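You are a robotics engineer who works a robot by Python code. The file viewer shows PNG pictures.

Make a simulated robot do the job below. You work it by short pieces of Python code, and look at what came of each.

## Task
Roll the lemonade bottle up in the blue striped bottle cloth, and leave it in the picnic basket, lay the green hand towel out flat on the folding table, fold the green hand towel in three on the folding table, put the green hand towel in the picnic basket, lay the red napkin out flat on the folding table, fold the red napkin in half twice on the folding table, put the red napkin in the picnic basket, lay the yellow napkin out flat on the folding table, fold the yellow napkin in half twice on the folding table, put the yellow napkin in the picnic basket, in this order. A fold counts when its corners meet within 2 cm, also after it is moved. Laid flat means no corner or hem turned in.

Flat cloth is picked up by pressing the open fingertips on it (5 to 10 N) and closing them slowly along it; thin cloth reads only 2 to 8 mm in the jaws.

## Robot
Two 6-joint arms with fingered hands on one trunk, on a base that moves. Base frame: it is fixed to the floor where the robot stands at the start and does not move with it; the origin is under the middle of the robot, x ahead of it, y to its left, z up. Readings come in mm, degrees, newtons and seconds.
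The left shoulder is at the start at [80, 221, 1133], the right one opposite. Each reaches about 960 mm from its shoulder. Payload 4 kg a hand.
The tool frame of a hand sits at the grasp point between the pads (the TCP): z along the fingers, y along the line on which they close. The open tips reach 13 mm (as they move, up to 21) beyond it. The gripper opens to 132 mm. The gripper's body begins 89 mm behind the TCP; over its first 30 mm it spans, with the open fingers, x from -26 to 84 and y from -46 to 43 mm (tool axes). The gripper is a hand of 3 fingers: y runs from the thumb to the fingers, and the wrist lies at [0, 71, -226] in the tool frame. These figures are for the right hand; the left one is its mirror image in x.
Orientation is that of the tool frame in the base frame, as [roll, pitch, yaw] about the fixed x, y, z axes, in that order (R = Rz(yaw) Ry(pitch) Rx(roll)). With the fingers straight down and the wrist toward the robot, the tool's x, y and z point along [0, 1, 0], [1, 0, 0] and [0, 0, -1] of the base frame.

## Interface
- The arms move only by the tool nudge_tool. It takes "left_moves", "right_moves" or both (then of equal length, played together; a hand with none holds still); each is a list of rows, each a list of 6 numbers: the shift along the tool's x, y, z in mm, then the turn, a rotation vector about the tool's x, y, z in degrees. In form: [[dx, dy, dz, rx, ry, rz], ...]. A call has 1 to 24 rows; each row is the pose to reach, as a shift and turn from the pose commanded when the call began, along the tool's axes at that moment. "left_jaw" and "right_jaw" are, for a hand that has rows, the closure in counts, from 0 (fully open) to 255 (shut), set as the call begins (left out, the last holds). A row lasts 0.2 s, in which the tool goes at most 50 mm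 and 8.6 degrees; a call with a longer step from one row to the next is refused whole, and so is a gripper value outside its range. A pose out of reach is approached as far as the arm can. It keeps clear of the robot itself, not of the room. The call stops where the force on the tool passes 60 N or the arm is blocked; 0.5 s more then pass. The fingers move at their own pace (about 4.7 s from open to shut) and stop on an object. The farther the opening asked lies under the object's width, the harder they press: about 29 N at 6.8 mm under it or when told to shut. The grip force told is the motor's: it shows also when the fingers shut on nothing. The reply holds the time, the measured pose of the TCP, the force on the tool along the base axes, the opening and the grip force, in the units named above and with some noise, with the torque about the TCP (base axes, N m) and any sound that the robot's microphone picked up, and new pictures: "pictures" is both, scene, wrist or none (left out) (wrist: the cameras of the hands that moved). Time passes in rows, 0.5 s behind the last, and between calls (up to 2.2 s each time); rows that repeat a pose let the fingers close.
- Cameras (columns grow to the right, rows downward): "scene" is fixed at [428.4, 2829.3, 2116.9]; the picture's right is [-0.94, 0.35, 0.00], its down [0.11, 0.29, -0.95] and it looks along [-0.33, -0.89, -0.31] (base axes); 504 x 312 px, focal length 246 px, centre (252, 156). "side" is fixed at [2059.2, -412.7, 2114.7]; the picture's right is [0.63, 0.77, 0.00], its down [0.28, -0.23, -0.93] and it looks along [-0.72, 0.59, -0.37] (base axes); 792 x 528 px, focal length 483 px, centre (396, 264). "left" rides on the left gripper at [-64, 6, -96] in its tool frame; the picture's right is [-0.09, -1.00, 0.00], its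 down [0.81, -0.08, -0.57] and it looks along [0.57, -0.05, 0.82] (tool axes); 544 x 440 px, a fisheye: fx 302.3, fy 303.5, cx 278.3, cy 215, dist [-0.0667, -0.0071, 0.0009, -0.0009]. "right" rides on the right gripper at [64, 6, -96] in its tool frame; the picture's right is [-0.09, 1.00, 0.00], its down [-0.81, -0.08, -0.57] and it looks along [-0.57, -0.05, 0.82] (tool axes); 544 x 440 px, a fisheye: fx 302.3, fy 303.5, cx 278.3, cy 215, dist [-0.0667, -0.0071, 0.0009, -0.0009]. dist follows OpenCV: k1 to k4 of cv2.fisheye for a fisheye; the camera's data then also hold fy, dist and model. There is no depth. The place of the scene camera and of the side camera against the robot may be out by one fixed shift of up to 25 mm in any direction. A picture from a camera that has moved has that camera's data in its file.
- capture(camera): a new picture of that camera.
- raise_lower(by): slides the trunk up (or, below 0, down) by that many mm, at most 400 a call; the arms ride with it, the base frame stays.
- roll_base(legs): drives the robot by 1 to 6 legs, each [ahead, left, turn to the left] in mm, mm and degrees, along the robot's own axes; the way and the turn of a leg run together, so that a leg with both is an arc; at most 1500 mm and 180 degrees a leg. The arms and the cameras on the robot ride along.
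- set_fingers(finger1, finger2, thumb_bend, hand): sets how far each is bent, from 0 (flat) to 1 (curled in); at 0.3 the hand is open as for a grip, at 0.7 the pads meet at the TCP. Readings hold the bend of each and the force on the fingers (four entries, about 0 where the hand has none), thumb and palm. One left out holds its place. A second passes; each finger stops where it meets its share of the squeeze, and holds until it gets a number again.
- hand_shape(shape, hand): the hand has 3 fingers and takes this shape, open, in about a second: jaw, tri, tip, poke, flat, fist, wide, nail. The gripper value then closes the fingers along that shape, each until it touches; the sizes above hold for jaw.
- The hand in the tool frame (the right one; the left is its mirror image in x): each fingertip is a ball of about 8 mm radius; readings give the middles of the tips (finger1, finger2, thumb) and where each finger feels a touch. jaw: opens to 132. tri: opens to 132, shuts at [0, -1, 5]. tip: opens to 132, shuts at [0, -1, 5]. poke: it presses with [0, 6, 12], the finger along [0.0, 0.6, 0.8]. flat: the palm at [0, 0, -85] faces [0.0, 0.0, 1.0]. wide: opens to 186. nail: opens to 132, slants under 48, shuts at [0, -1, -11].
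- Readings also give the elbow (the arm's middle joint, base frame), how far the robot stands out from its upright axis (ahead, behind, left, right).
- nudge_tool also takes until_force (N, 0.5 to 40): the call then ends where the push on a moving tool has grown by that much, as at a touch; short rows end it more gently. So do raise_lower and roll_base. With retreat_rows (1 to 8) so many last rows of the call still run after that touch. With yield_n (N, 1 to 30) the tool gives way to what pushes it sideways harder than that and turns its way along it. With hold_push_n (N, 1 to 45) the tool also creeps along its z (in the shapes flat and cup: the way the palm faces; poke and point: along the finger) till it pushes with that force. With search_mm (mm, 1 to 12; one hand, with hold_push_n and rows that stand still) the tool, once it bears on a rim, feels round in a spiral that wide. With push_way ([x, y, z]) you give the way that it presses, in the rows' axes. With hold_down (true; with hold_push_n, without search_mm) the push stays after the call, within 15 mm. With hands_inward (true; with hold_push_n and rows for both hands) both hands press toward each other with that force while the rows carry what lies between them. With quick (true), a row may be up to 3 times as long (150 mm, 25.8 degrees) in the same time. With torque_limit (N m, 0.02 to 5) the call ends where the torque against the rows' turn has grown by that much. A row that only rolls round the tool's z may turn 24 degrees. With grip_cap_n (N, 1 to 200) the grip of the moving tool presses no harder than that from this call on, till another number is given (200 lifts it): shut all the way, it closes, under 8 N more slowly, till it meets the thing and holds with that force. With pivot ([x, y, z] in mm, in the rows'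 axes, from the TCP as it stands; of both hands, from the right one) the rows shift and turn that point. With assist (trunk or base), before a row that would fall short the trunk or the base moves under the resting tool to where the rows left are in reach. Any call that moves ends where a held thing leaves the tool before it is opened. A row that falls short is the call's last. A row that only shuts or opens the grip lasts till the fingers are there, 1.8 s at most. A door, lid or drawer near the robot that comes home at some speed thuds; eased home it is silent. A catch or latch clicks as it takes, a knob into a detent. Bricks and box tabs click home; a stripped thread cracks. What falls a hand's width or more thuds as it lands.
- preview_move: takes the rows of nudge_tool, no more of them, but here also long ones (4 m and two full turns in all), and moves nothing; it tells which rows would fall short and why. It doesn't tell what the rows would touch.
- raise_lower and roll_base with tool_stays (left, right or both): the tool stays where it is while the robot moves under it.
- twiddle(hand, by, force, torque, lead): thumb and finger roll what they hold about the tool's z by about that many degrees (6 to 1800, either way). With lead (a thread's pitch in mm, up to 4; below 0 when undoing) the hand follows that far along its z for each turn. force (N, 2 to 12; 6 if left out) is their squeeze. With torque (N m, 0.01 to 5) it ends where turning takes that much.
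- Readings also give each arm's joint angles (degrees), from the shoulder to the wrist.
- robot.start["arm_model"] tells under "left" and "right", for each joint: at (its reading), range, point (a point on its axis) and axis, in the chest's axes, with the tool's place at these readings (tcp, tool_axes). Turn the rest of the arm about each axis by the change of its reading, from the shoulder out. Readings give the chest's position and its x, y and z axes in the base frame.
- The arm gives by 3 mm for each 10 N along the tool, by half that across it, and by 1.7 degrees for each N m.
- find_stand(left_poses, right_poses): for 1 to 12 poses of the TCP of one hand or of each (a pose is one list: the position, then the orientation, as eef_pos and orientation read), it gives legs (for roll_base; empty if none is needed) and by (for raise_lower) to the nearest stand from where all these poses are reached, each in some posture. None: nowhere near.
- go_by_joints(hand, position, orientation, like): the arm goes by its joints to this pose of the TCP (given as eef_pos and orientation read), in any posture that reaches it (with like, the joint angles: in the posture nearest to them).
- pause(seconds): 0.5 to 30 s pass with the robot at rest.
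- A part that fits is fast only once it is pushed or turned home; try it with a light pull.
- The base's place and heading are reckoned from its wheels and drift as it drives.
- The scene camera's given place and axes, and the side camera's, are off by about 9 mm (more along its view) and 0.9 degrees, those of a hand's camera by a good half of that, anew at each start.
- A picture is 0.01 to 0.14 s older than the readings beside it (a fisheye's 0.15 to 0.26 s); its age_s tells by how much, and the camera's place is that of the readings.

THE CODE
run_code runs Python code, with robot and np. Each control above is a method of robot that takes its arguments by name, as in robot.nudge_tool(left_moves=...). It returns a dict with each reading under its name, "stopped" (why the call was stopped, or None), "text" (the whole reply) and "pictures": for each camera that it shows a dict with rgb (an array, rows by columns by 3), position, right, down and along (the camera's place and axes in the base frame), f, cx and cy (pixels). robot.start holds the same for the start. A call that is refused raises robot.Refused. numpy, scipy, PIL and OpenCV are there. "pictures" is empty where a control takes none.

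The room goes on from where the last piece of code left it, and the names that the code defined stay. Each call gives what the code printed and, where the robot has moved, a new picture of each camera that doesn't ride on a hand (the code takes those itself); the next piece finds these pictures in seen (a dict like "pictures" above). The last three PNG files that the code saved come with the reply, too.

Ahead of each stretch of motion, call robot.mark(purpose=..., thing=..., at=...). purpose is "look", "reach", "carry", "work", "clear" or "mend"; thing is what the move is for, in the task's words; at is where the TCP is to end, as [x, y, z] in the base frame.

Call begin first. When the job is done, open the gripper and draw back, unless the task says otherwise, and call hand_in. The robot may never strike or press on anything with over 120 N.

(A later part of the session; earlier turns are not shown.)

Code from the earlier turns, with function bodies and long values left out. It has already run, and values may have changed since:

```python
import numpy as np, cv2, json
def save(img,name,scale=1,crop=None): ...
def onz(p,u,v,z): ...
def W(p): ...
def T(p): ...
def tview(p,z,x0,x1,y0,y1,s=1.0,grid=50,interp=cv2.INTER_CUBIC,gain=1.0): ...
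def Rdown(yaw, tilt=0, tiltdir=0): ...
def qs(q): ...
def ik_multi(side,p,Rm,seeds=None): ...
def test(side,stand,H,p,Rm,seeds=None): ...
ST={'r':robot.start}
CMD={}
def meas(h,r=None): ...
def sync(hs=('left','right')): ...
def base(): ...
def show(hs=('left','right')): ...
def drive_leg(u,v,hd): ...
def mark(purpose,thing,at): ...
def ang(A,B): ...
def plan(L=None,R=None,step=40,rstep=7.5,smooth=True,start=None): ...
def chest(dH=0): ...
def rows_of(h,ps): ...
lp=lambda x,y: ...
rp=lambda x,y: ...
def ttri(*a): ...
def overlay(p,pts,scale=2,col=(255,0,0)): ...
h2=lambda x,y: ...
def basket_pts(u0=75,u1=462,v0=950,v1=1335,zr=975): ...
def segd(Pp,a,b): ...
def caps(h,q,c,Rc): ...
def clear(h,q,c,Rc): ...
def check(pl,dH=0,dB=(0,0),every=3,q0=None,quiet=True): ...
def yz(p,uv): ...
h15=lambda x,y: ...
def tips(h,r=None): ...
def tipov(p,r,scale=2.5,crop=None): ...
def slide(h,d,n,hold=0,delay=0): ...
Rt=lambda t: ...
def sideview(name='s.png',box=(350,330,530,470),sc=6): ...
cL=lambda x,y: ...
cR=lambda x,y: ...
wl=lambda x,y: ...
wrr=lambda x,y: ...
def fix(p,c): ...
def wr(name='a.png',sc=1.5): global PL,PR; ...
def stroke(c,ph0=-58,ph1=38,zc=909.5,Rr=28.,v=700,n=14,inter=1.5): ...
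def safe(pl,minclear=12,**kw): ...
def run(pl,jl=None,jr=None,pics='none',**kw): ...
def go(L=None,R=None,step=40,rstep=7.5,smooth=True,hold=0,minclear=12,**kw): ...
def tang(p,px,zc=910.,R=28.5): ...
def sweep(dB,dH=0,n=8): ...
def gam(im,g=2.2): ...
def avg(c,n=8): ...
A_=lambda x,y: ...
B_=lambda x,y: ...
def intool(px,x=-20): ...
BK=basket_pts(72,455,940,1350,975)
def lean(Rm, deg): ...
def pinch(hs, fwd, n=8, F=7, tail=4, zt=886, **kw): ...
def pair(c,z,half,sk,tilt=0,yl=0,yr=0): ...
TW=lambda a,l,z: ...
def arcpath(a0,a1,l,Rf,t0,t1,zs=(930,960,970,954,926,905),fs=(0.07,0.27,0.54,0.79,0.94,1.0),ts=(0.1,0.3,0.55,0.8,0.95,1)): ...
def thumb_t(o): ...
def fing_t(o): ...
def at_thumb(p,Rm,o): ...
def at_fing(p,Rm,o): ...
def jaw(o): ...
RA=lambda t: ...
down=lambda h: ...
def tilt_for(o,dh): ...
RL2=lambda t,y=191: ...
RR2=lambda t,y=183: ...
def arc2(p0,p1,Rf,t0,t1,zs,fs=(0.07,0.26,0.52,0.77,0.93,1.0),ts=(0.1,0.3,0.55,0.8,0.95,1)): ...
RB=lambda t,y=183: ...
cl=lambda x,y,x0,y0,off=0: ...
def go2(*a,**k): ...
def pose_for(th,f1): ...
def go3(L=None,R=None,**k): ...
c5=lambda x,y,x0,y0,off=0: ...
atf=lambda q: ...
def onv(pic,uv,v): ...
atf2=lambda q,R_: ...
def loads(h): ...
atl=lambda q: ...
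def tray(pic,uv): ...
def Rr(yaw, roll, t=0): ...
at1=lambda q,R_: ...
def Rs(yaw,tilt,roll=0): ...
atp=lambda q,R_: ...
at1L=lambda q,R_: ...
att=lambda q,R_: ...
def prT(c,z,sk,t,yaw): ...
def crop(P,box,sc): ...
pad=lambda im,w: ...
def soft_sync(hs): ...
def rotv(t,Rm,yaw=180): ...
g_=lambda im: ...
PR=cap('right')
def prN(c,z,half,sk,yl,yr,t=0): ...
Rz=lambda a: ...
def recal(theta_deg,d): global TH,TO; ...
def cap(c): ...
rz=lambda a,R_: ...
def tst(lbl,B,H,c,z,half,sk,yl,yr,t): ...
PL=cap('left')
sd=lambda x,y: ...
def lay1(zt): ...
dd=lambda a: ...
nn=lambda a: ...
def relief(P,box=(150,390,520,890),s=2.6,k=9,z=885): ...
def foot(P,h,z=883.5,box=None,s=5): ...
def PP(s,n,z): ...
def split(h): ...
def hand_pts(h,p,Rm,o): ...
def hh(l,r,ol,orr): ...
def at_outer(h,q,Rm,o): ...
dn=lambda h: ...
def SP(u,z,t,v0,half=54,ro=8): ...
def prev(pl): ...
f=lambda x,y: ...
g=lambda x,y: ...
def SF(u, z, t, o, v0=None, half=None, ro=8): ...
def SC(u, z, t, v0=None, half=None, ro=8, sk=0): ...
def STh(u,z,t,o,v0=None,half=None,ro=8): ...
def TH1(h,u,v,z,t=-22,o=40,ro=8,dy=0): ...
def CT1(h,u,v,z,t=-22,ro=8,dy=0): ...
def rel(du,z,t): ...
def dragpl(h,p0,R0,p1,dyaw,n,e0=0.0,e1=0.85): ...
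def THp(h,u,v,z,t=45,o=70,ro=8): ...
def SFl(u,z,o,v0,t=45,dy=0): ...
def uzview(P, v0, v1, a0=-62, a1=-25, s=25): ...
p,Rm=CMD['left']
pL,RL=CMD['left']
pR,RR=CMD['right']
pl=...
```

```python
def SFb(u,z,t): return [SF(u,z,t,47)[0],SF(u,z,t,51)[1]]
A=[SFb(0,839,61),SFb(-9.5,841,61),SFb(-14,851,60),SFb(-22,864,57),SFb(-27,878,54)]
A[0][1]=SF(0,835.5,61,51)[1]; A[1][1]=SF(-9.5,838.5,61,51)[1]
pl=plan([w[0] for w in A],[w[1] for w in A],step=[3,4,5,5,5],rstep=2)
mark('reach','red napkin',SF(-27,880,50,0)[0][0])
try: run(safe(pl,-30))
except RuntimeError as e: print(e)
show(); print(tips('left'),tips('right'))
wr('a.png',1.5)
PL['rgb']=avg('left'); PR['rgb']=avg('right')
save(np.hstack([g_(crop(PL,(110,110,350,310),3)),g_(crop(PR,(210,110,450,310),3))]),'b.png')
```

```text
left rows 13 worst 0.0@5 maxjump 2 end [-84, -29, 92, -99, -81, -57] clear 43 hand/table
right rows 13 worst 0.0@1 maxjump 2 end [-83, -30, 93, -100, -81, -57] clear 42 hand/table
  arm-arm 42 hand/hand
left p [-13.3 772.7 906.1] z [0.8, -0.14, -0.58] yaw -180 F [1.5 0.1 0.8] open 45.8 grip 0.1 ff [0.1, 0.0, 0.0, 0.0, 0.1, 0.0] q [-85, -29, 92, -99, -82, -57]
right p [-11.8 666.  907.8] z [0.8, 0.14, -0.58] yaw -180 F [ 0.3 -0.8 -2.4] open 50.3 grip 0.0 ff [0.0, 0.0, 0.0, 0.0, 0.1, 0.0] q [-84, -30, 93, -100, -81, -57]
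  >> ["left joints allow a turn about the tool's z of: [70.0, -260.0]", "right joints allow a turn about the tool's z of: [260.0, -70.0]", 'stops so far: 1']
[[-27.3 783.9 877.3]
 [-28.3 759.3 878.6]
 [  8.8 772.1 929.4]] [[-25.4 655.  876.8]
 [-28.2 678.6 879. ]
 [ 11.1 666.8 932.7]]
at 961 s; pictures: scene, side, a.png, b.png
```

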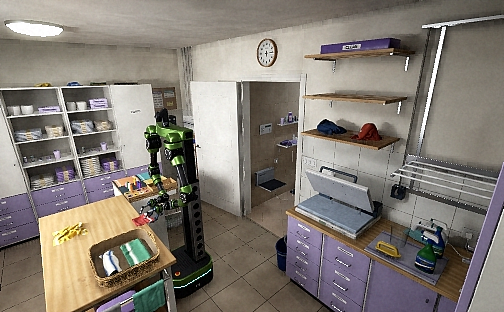

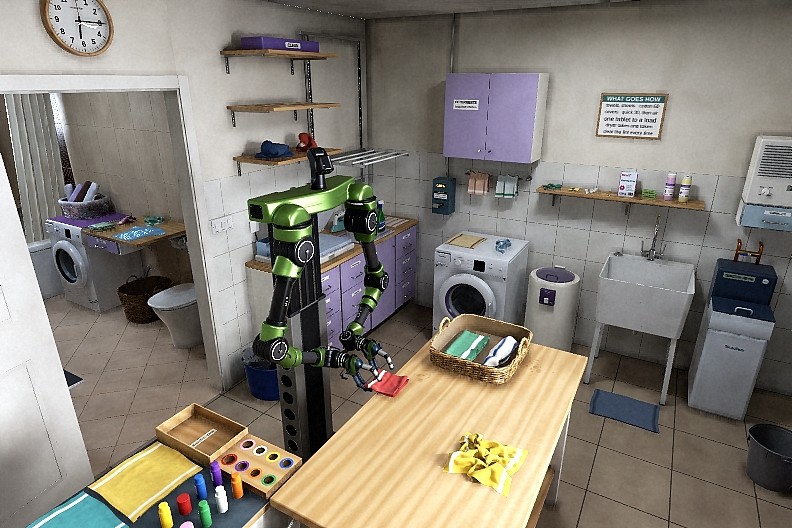

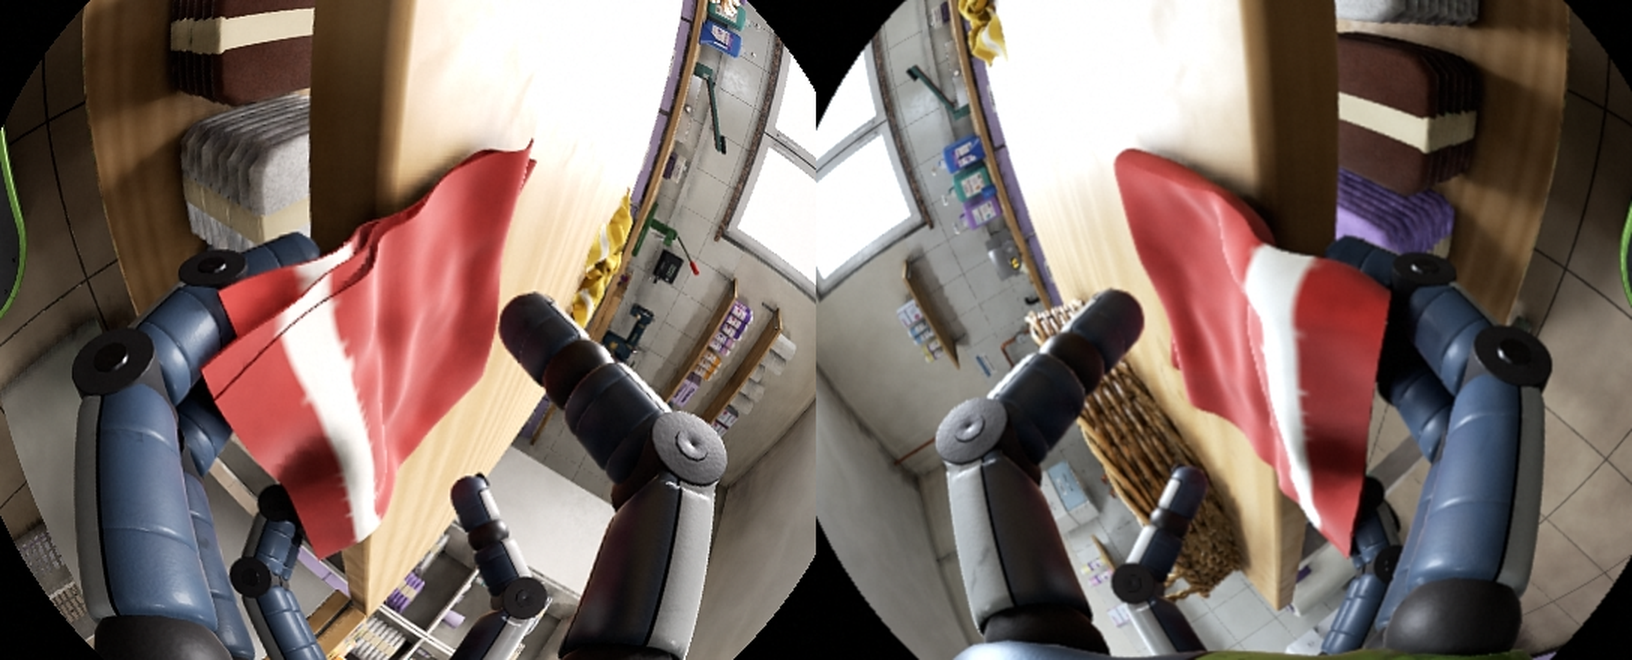

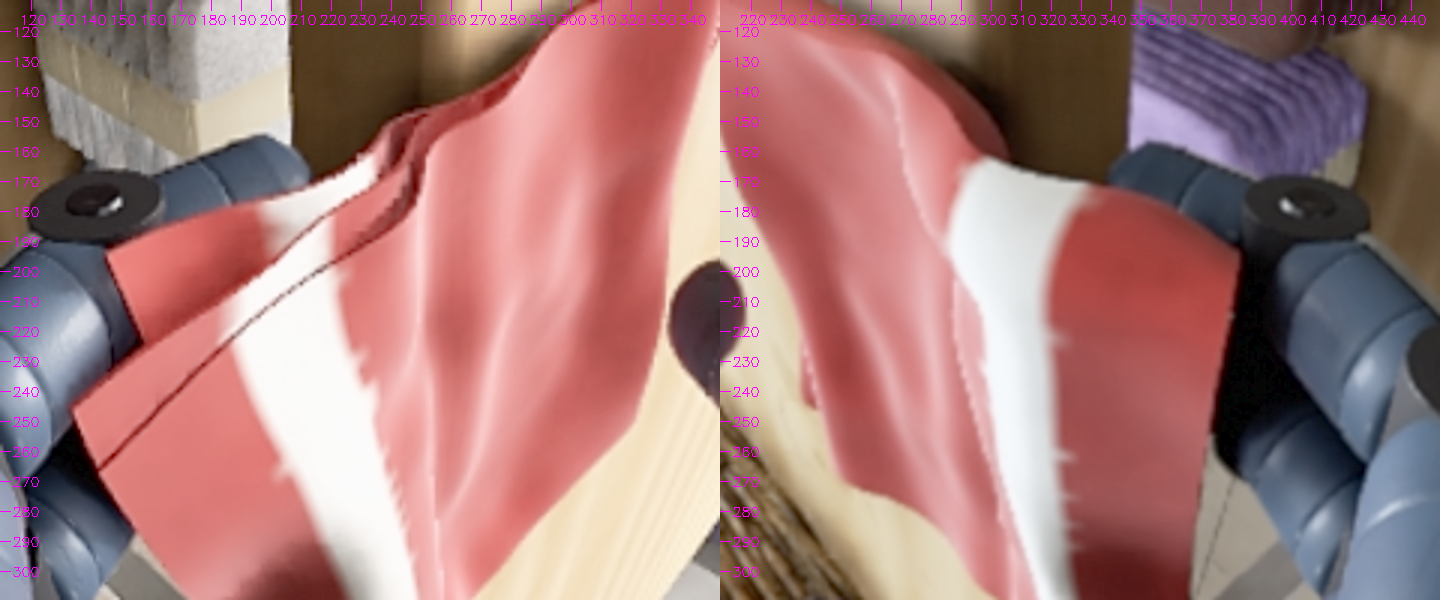

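```python
for nm,px in [('2nd',(145,193)),('3rd',(134,246)),('top',(142,266))]:
    print(nm,[np.round(T(onz(PL,*px,z)),1).tolist() for z in(886,891,896,901,906)])
print(ttri((PL,(134,246)),(PR,g(1352,556))),ttri((PL,(142,266)),(PR,g(1346,556))))
n=9
rowsL=[];rowsR=[]
for i in range(n+4):
    s=min(1,(i+1)/n); u=-27-10*min(1,(i+1)/5); t=54-9*s; z=878+3*s
    rowsL.append(SF(u,z,t,max(-5,46-5.7*(i+1)+2))[0]); rowsR.append(SF(u,z,t,max(-5,50.5-5.7*(i+1)+2))[1])
pl={'left':rowsL,'right':rowsR}
try: run(safe(pl,-30),jl=255,jr=255)
except RuntimeError as e: print(e)
show(); print(tips('left'),tips('right'))
wr('a.png',1.5)
PL['rgb']=avg('left'); PR['rgb']=avg('right')
save(np.hstack([g_(crop(PL,(170,110,410,370),3)),g_(crop(PR,(150,110,390,370),3))]),'b.png')
```

```text
2nd [[-54.7, 795.0, 886.0], [-57.1, 799.3, 891.0], [-59.5, 803.6, 896.0], [-61.9, 807.9, 901.0], [-64.3, 812.1, 906.0]]
3rd [[-63.5, 778.4, 886.0], [-65.2, 783.9, 891.0], [-67.0, 789.5, 896.0], [-68.7, 795.0, 901.0], [-70.4, 800.6, 906.0]]
top [[-63.3, 767.4, 886.0], [-65.0, 773.8, 891.0], [-66.8, 780.2, 896.0], [-68.5, 786.6, 901.0], [-70.2, 793.0, 906.0]]
(array([-65.5, 785.9, 892.9]), array([0.4, 0.4])) (array([-65.3, 779.8, 896.3]), array([1.5, 1.5]))
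left rows 13 worst 0.0@8 maxjump 1 end [-88, -30, 96, -89, -81, -60] clear 88 hand/table
right rows 13 worst 0.0@7 maxjump 1 end [-88, -31, 96, -89, -81, -60] clear 89 hand/table
  arm-arm 42 hand/hand
left p [-37.1 772.7 888.1] z [0.7, -0.14, -0.7] yaw 180 F [ 1.5 -1.1  2.2] open 0.0 grip 14.1 ff [0.0, 0.0, 0.1, 0.0, 0.0, 0.0] q [-89, -30, 96, -89, -81, -60]
right p [-37.1 666.7 888.3] z [0.7, 0.14, -0.7] yaw 180 F [ 0.9  0.3 -1. ] open 0.0 grip 14.4 ff [0.0, 0.0, 0.1, 0.1, 0.0, 0.0] q [-89, -31, 96, -89, -81, -60]
  >> ["left joints allow a turn about the tool's z of: [140.0, -360.0]", "right joints allow a turn about the tool's z of: [270.0, -70.0]", 'stops so far: 1']
[[-36.1 784.1 877.9]
 [-39.1 760.  880.3]
 [-28.2 773.3 890.5]] [[-35.6 655.3 877.3]
 [-38.1 679.7 881. ]
 [-28.4 667.5 889.8]]
at 964 s; pictures: scene, side, a.png, b.png
```

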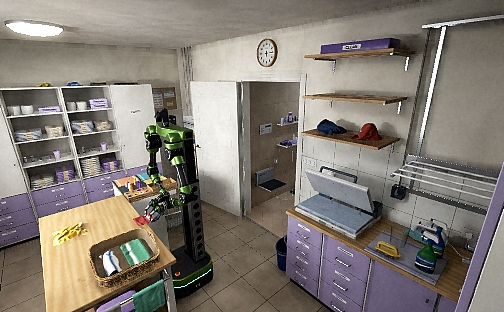

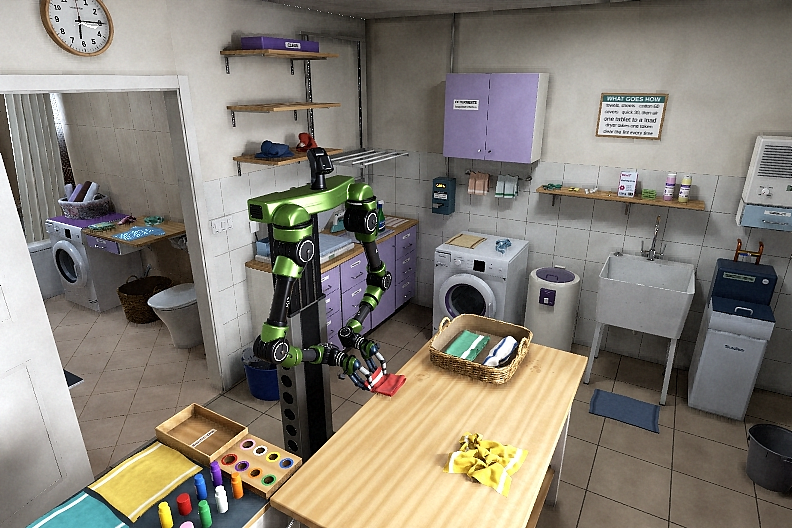

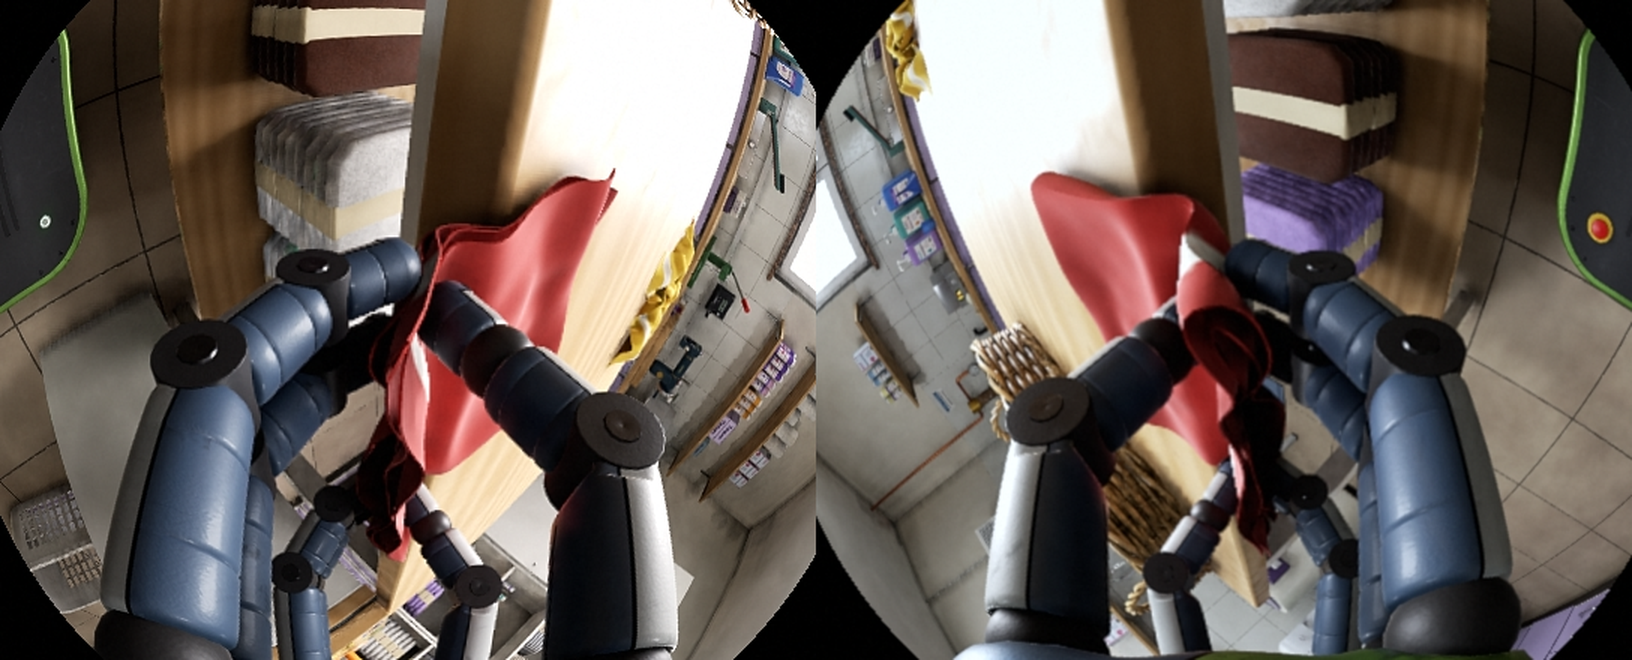

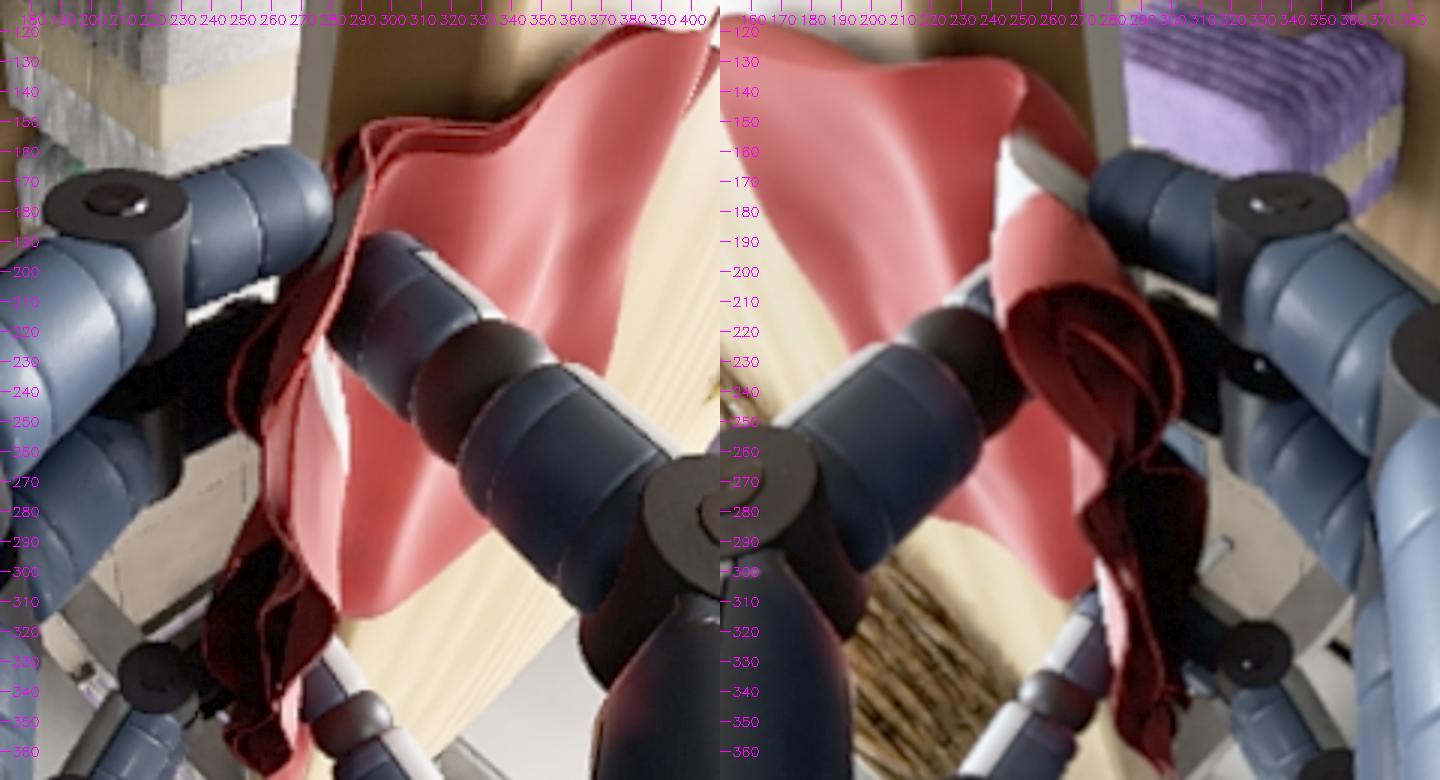

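```python
wp=[SC(-22,915,42),SC(20,975,32),SC(75,1040,20),SC(130,1105,12),SC(160,1135,10)]
pl=plan([w[0] for w in wp],[w[1] for w in wp],step=[12,20,28,32,30],rstep=5)
safe(pl,-30)
mark('carry','red napkin',wp[-1][0][0])
try: run(pl)
except RuntimeError as e: print(e)
show()
wr('a.png',1.5)
S=cap('side'); S2=cap('scene')
save(np.hstack([crop(S,(360,270,540,410),4)]),'b.png')
print(sweep((79,411)))
```

```text
left rows 14 worst 0.0@12 maxjump 14 end [-25, 3, 130, -13, -84, -157] clear 98 hand/table
right rows 14 worst 0.0@13 maxjump 15 end [-23, 2, 131, -12, -84, -158] clear 98 hand/table
  arm-arm 42 hand/hand
left p [ 158.9  772.3 1140.1] z [0.17, -0.14, -0.97] yaw 180 F [ 0.7 -0.9  1. ] open 0.0 grip 14.1 ff [0.1, 0.0, 0.1, 0.1, 0.0, 0.0] q [-26, 2, 131, -13, -84, -157]
right p [ 158.7  666.5 1139.7] z [0.17, 0.14, -0.98] yaw -180 F [ 0.4  1.  -1.1] open 0.0 grip 14.1 ff [0.0, 0.0, 0.1, 0.0, 0.0, 0.0] q [-24, 2, 132, -12, -84, -158]
  >> ["left joints allow a turn about the tool's z of: [10.0, -60.0]", "right joints allow a turn about the tool's z of: [60.0, -10.0]", 'stops so far: 1']
(np.float64(170.70841270215925), 'left elbow/basket')
at 968 s; pictures: scene, side, a.png, b.png
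```

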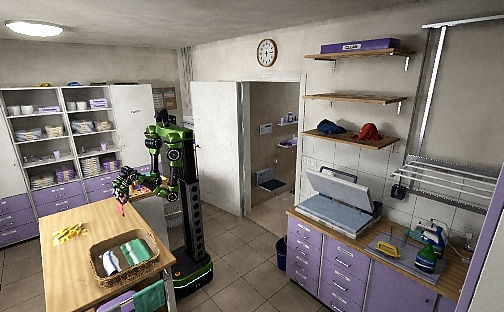

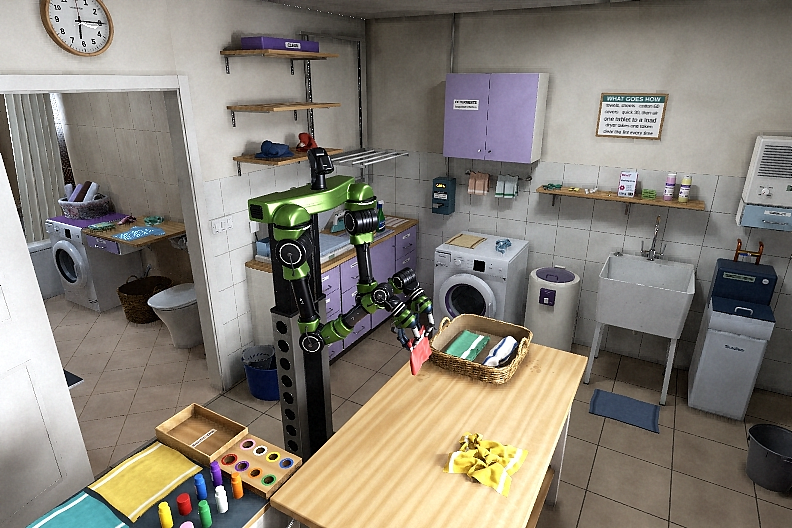

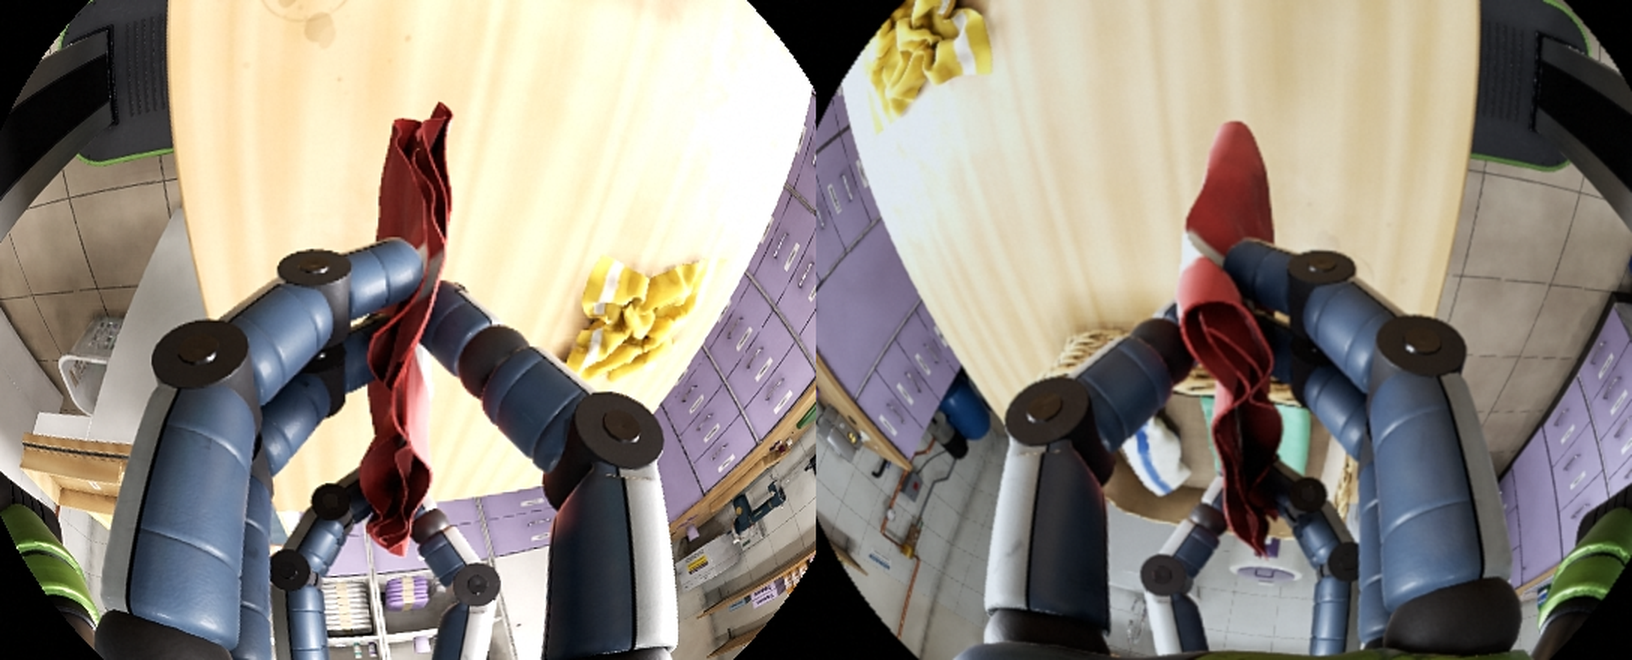

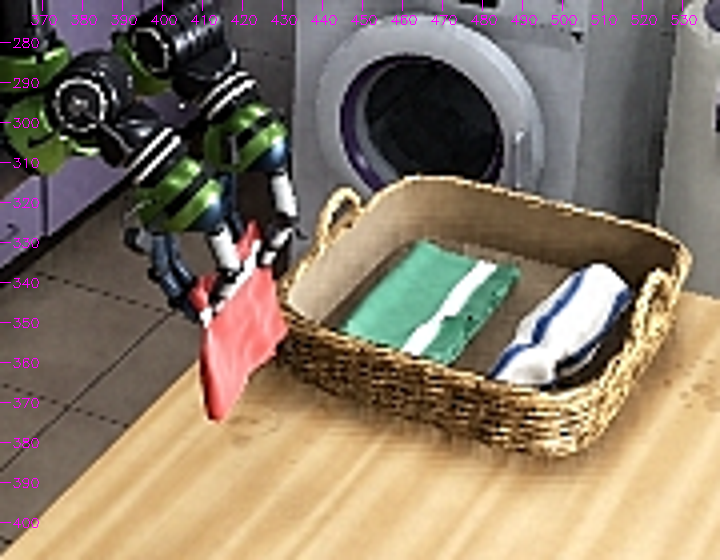

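```python
bu,bv,bh=base(); dB=(-255-bu,1135-bv)
V1=1207
wp=[SC(272,1100,8,V1),SC(274,1040,8,V1),SC(262,1005,10,V1),SC(225,965,14,V1),SC(192,940,18,V1),SF(135,928,6,40,V1),SF(140,1010,0,40,V1)]
st={h:(CMD[h][0]+[dB[0],dB[1],0],CMD[h][1]) for h in('left','right')}
pl=plan([w[0] for w in wp],[w[1] for w in wp],step=20,start=st)
for dH in(0,40): 
    check(pl,dH=dH,dB=dB)
mark('carry','red napkin',st['left'][0])
ST['r']=robot.roll_base(legs=[drive_leg(-255,1135,0)]); sync()
show(); print(base())
wr('a.png',1.5)
save(np.hstack([tview(PL,912,40,480,900,1400,s=1.4),tview(PR,912,40,480,900,1400,s=1.4)]),'b.png')
```

```text
left rows 20 worst 0.0@12 maxjump 9 end [-13, -13, 126, -3, -72, -164] clear 36 cam/basket
right rows 20 worst 0.0@18 maxjump 8 end [-37, -4, 117, -18, -77, -141] clear 26 hand/basket
  arm-arm 42 hand/hand
left rows 20 worst 0.0@10 maxjump 9 end [-13, -15, 121, -3, -65, -163] clear 36 cam/basket
right rows 20 worst 0.0@0 maxjump 9 end [-37, -5, 112, -19, -70, -139] clear 26 hand/basket
  arm-arm 42 hand/hand
left p [ 230.3 1178.5 1140.3] z [0.18, -0.14, -0.97] yaw 180 F [ 0.5 -0.8  0.4] open 0.0 grip 14.3 ff [0.0, 0.0, 0.0, 0.1, 0.0, 0.0] q [-26, 2, 131, -13, -84, -157]
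right p [ 230.4 1072.8 1139.8] z [0.17, 0.14, -0.98] yaw -180 F [ 0.3  1.  -0.9] open 0.0 grip 14.3 ff [0.0, 0.0, 0.0, 0.0, 0.0, 0.1] q [-24, 2, 131, -12, -84, -158]
  >> ['stops so far: 1']
(np.float64(-258.83063337716936), np.float64(1134.2921246373307), np.float64(-0.08000000000000185))
at 972 s; pictures: scene, side, a.png, b.png
```

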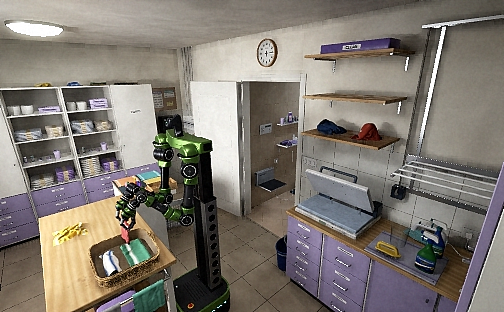

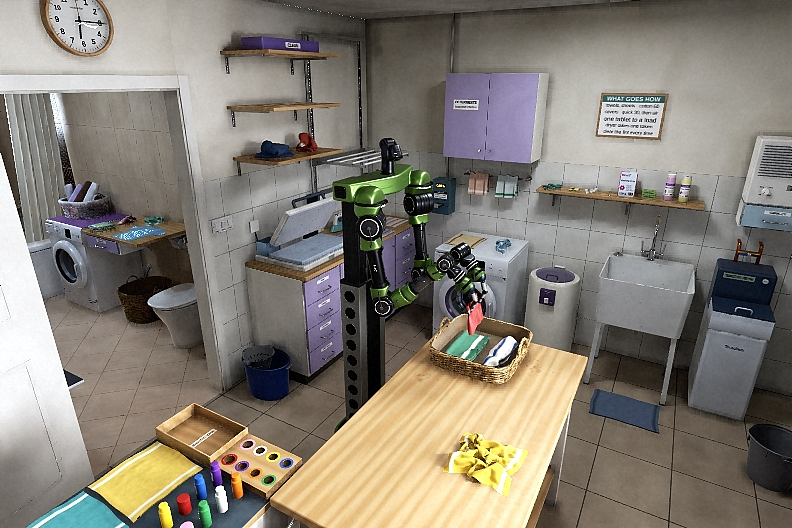

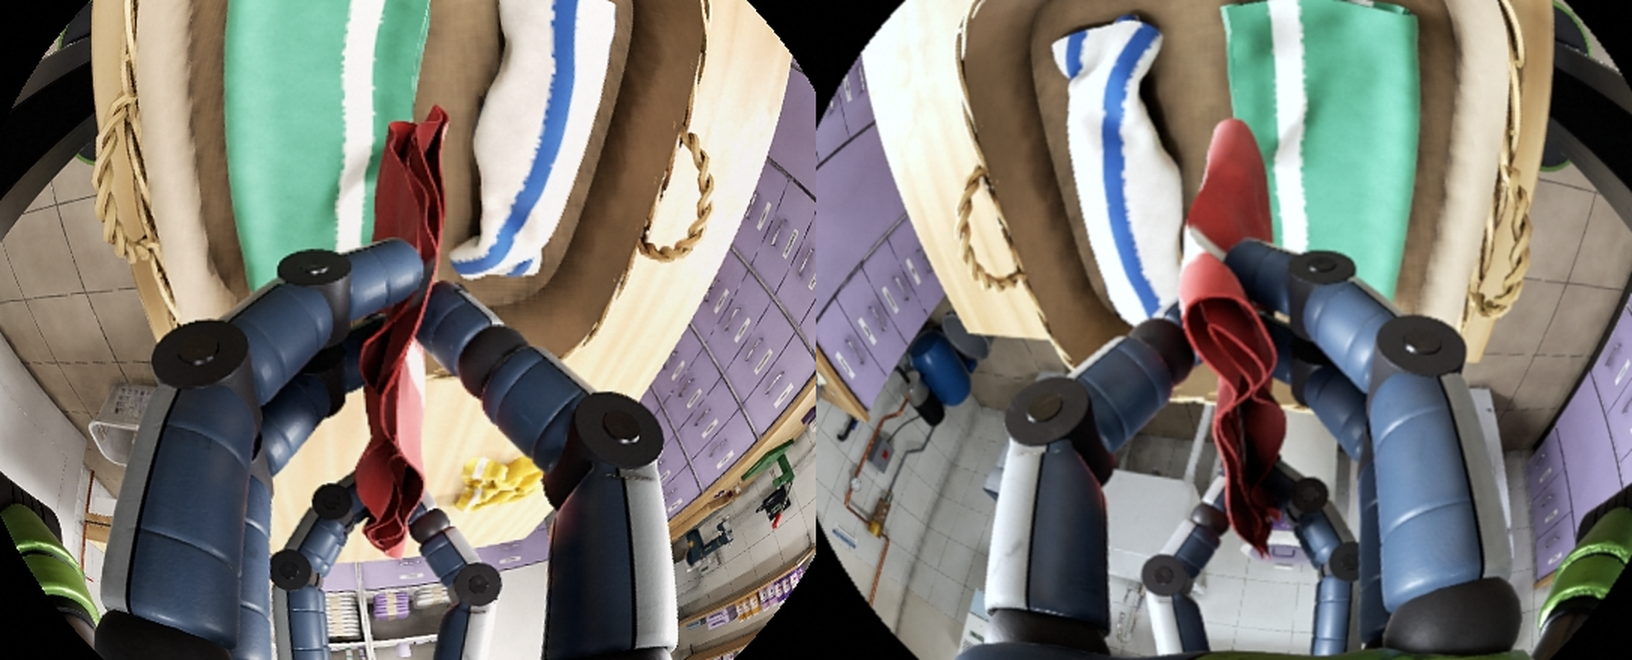

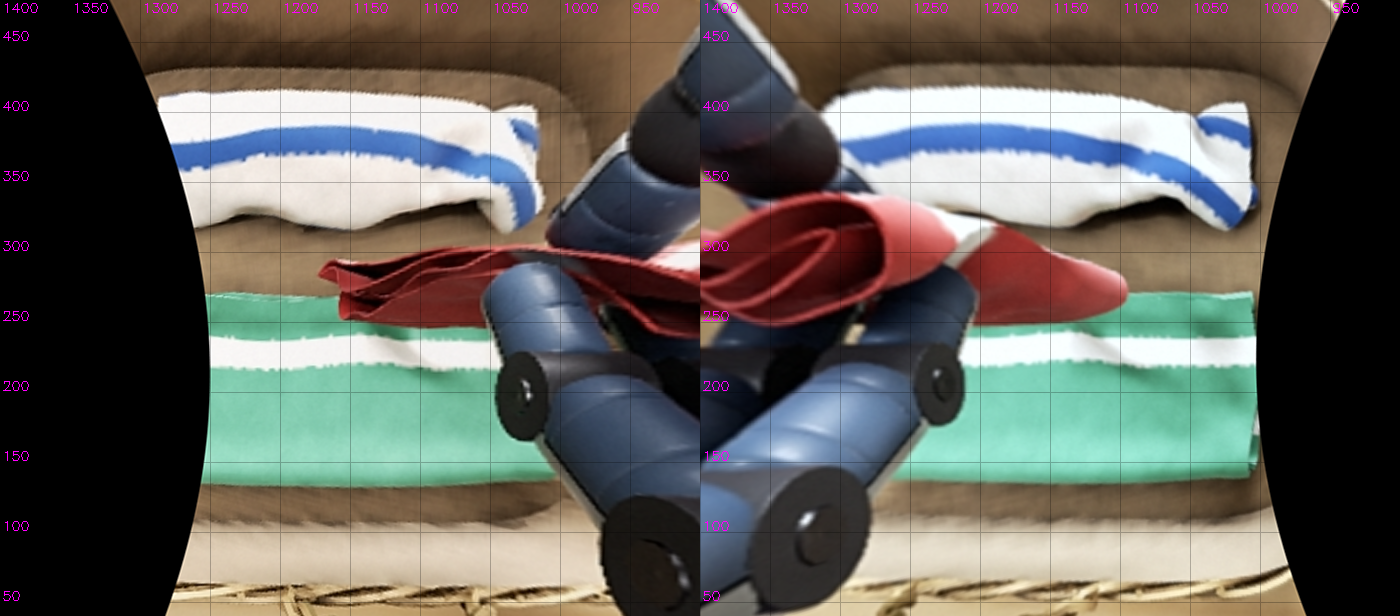

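```python
save(np.hstack([tview(PL,975,20,160,1040,1260,s=3.2,grid=20),tview(PR,975,20,160,1040,1260,s=3.2,grid=20)]),'a.png')
save(np.hstack([tview(PL,1015,20,160,1040,1260,s=3.2,grid=20),tview(PR,1015,20,160,1040,1260,s=3.2,grid=20)]),'b.png')
print(BK.min(0),BK.max(0),T(PL['position']))
```

```text
[ 72. 940. 915.] [ 460. 1350. 1020.] [ 210.4 1259.  1222.1]
at 972 s; pictures: a.png, b.png
```

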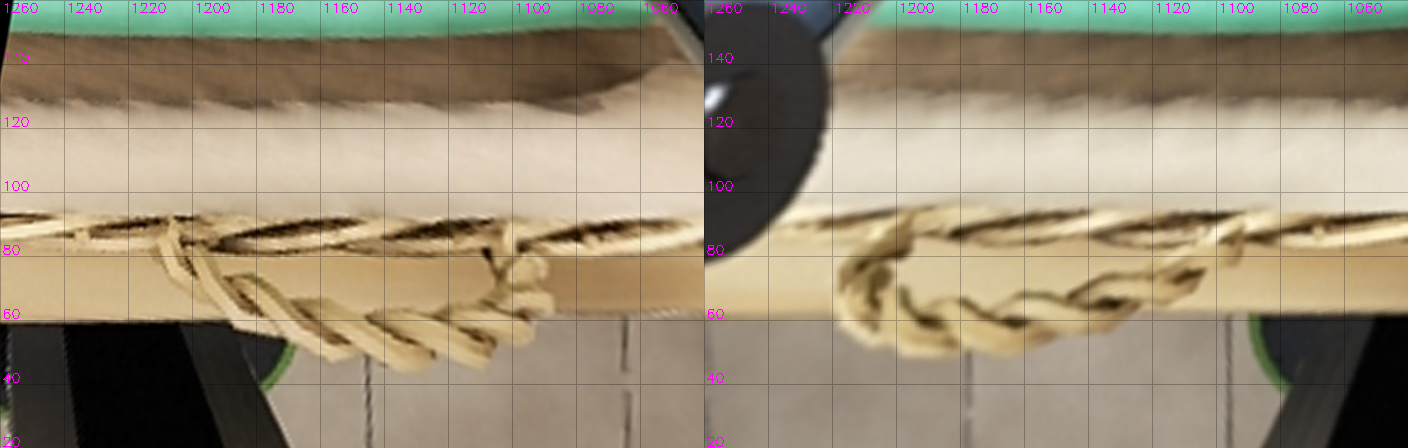

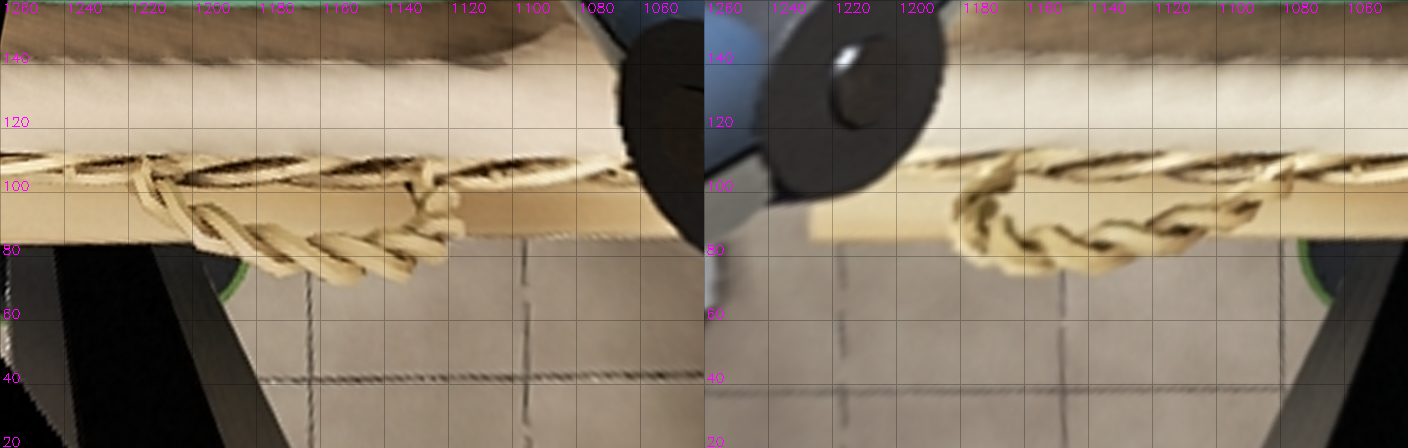

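```python
V1=1206
wp=[SC(268,1095,10,1185),SC(281,1040,10,V1),SC(278,1020,10,V1),SC(260,1006,11,V1),SC(235,983,13,V1),SC(210,958,15,V1),SC(193,940,17,V1),SC(187,933,17,V1)]
pl=plan([w[0] for w in wp],[w[1] for w in wp],step=[22,16,10,10,10,10,8,5])
safe(pl,14)
mark('carry','red napkin',wp[-1][0][0])
try: run(pl)
except RuntimeError as e: print(e)
show(); print(tips('left'),tips('right'))
wr('a.png',1.5)
save(np.hstack([tview(PL,918,100,330,1100,1320,s=3.2,grid=20),tview(PR,918,100,330,1100,1320,s=3.2,grid=20)]),'b.png')
```

```text
left rows 24 worst 0.0@0 maxjump 4 end [-15, -22, 114, -11, -36, -158] clear 34 cam/basket
right rows 24 worst 0.0@23 maxjump 4 end [-43, -11, 105, -39, -50, -122] clear 22 hand/basket
  arm-arm 42 hand/hand
left p [ 185.9 1261.3  937.1] z [0.29, -0.14, -0.95] yaw 180 F [ 0.6 -1.2  0.5] open 0.0 grip 14.2 ff [0.1, 0.0, 0.0, 0.0, 0.1, 0.0] q [-15, -22, 115, -10, -36, -158]
right p [ 186.2 1155.4  937.4] z [0.29, 0.14, -0.95] yaw -180 F [ 0.4  0.8 -0.6] open 0.0 grip 14.3 ff [0.0, 0.1, 0.1, 0.1, 0.1, 0.0] q [-43, -11, 106, -40, -50, -122]
  >> ["left joints allow a turn about the tool's z of: [0.0, -120.0]", "right joints allow a turn about the tool's z of: [100.0, -30.0]", 'stops so far: 1']
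[[ 181.9 1272.7  927.7]
 [ 180.4 1248.6  931.2]
 [ 194.8 1261.8  935. ]] [[ 182.4 1144.   927.1]
 [ 181.8 1168.4  931.3]
 [ 194.5 1156.3  934.7]]
at 977 s; pictures: scene, side, a.png, b.png
```

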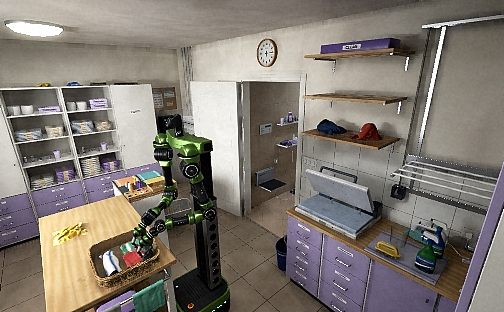

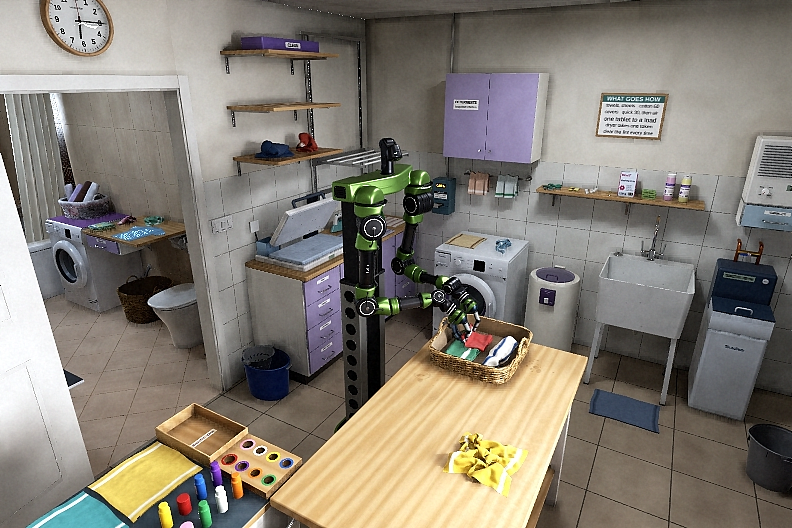

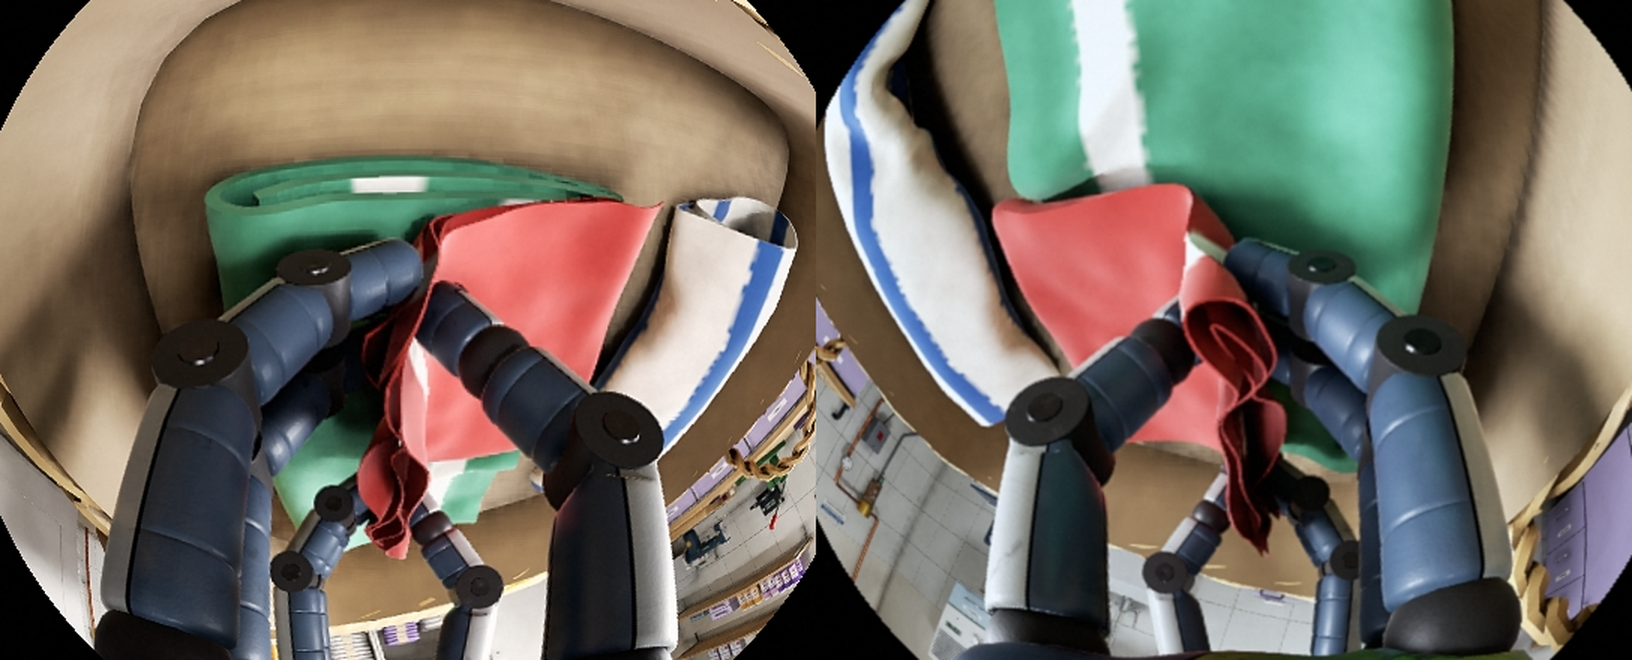

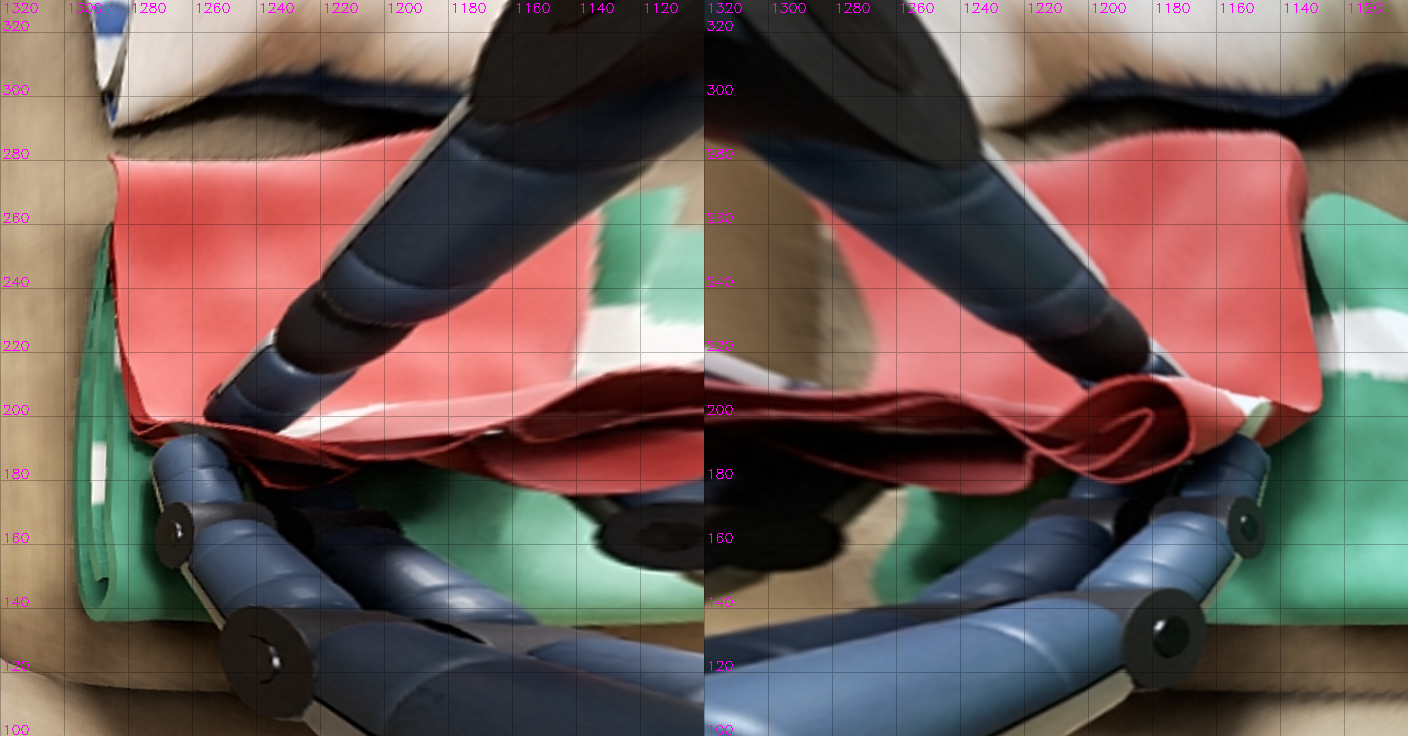

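```python
rows=[]
for i in range(1,14):
    o_=min(62,max(0,5.7*i-6)); s=min(1,i/9)
    rows.append(SF(max(129.5,181-0.92*o_),929.8,17-10*s,o_,V1))
pl={'left':[r[0] for r in rows],'right':[r[1] for r in rows]}
safe(pl,12)
print(min(hand_pts('right',*r[1],min(62,max(0,5.7*(i+1)-6)))[:,0].min() for i,r in enumerate(rows)))
mark('clear','red napkin',rows[-1][0][0])
try: run(pl,jl=jaw(62),jr=jaw(62))
except RuntimeError as e: print(e)
show(); print(tips('left'),tips('right'))
wr('a.png',1.5)
save(np.hstack([tview(PL,920,100,330,1100,1320,s=3.2,grid=20),tview(PR,920,100,330,1100,1320,s=3.2,grid=20)]),'b.png')
```

```text
left rows 13 worst 0.0@9 maxjump 2 end [-15, -19, 116, -6, -50, -161] clear 33 cam/basket
right rows 13 worst 0.0@11 maxjump 2 end [-40, -9, 108, -27, -59, -132] clear 25 hand/basket
  arm-arm 42 hand/hand
110.4616158192957
left p [ 167.8 1261.4  938.9] z [0.12, -0.14, -0.98] yaw 180 F [ 2.2 -0.2  0.3] open 62.0 grip 0.1 ff [1.9, 0.0, 0.0, 0.0, 0.0, 0.0] q [-14, -20, 116, -5, -50, -162]
right p [ 167.4 1155.1  939.7] z [0.12, 0.14, -0.98] yaw -180 F [ 0.  -0.4 -0.5] open 62.2 grip 0.0 ff [0.0, 0.0, 0.0, 0.0, 0.0, 0.0] q [-40, -9, 108, -27, -59, -131]
  >> ["left joints allow a turn about the tool's z of: [0.0, -100.0]", "right joints allow a turn about the tool's z of: [90.0, -20.0]", 'stops so far: 1']
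[[ 129.4 1273.   926.7]
 [ 129.4 1248.8  930.4]
 [ 208.  1261.   940.4]] [[ 130.2 1143.6  928.7]
 [ 129.2 1168.   931.9]
 [ 208.1 1156.3  940.4]]
at 981 s; pictures: scene, side, a.png, b.png
```

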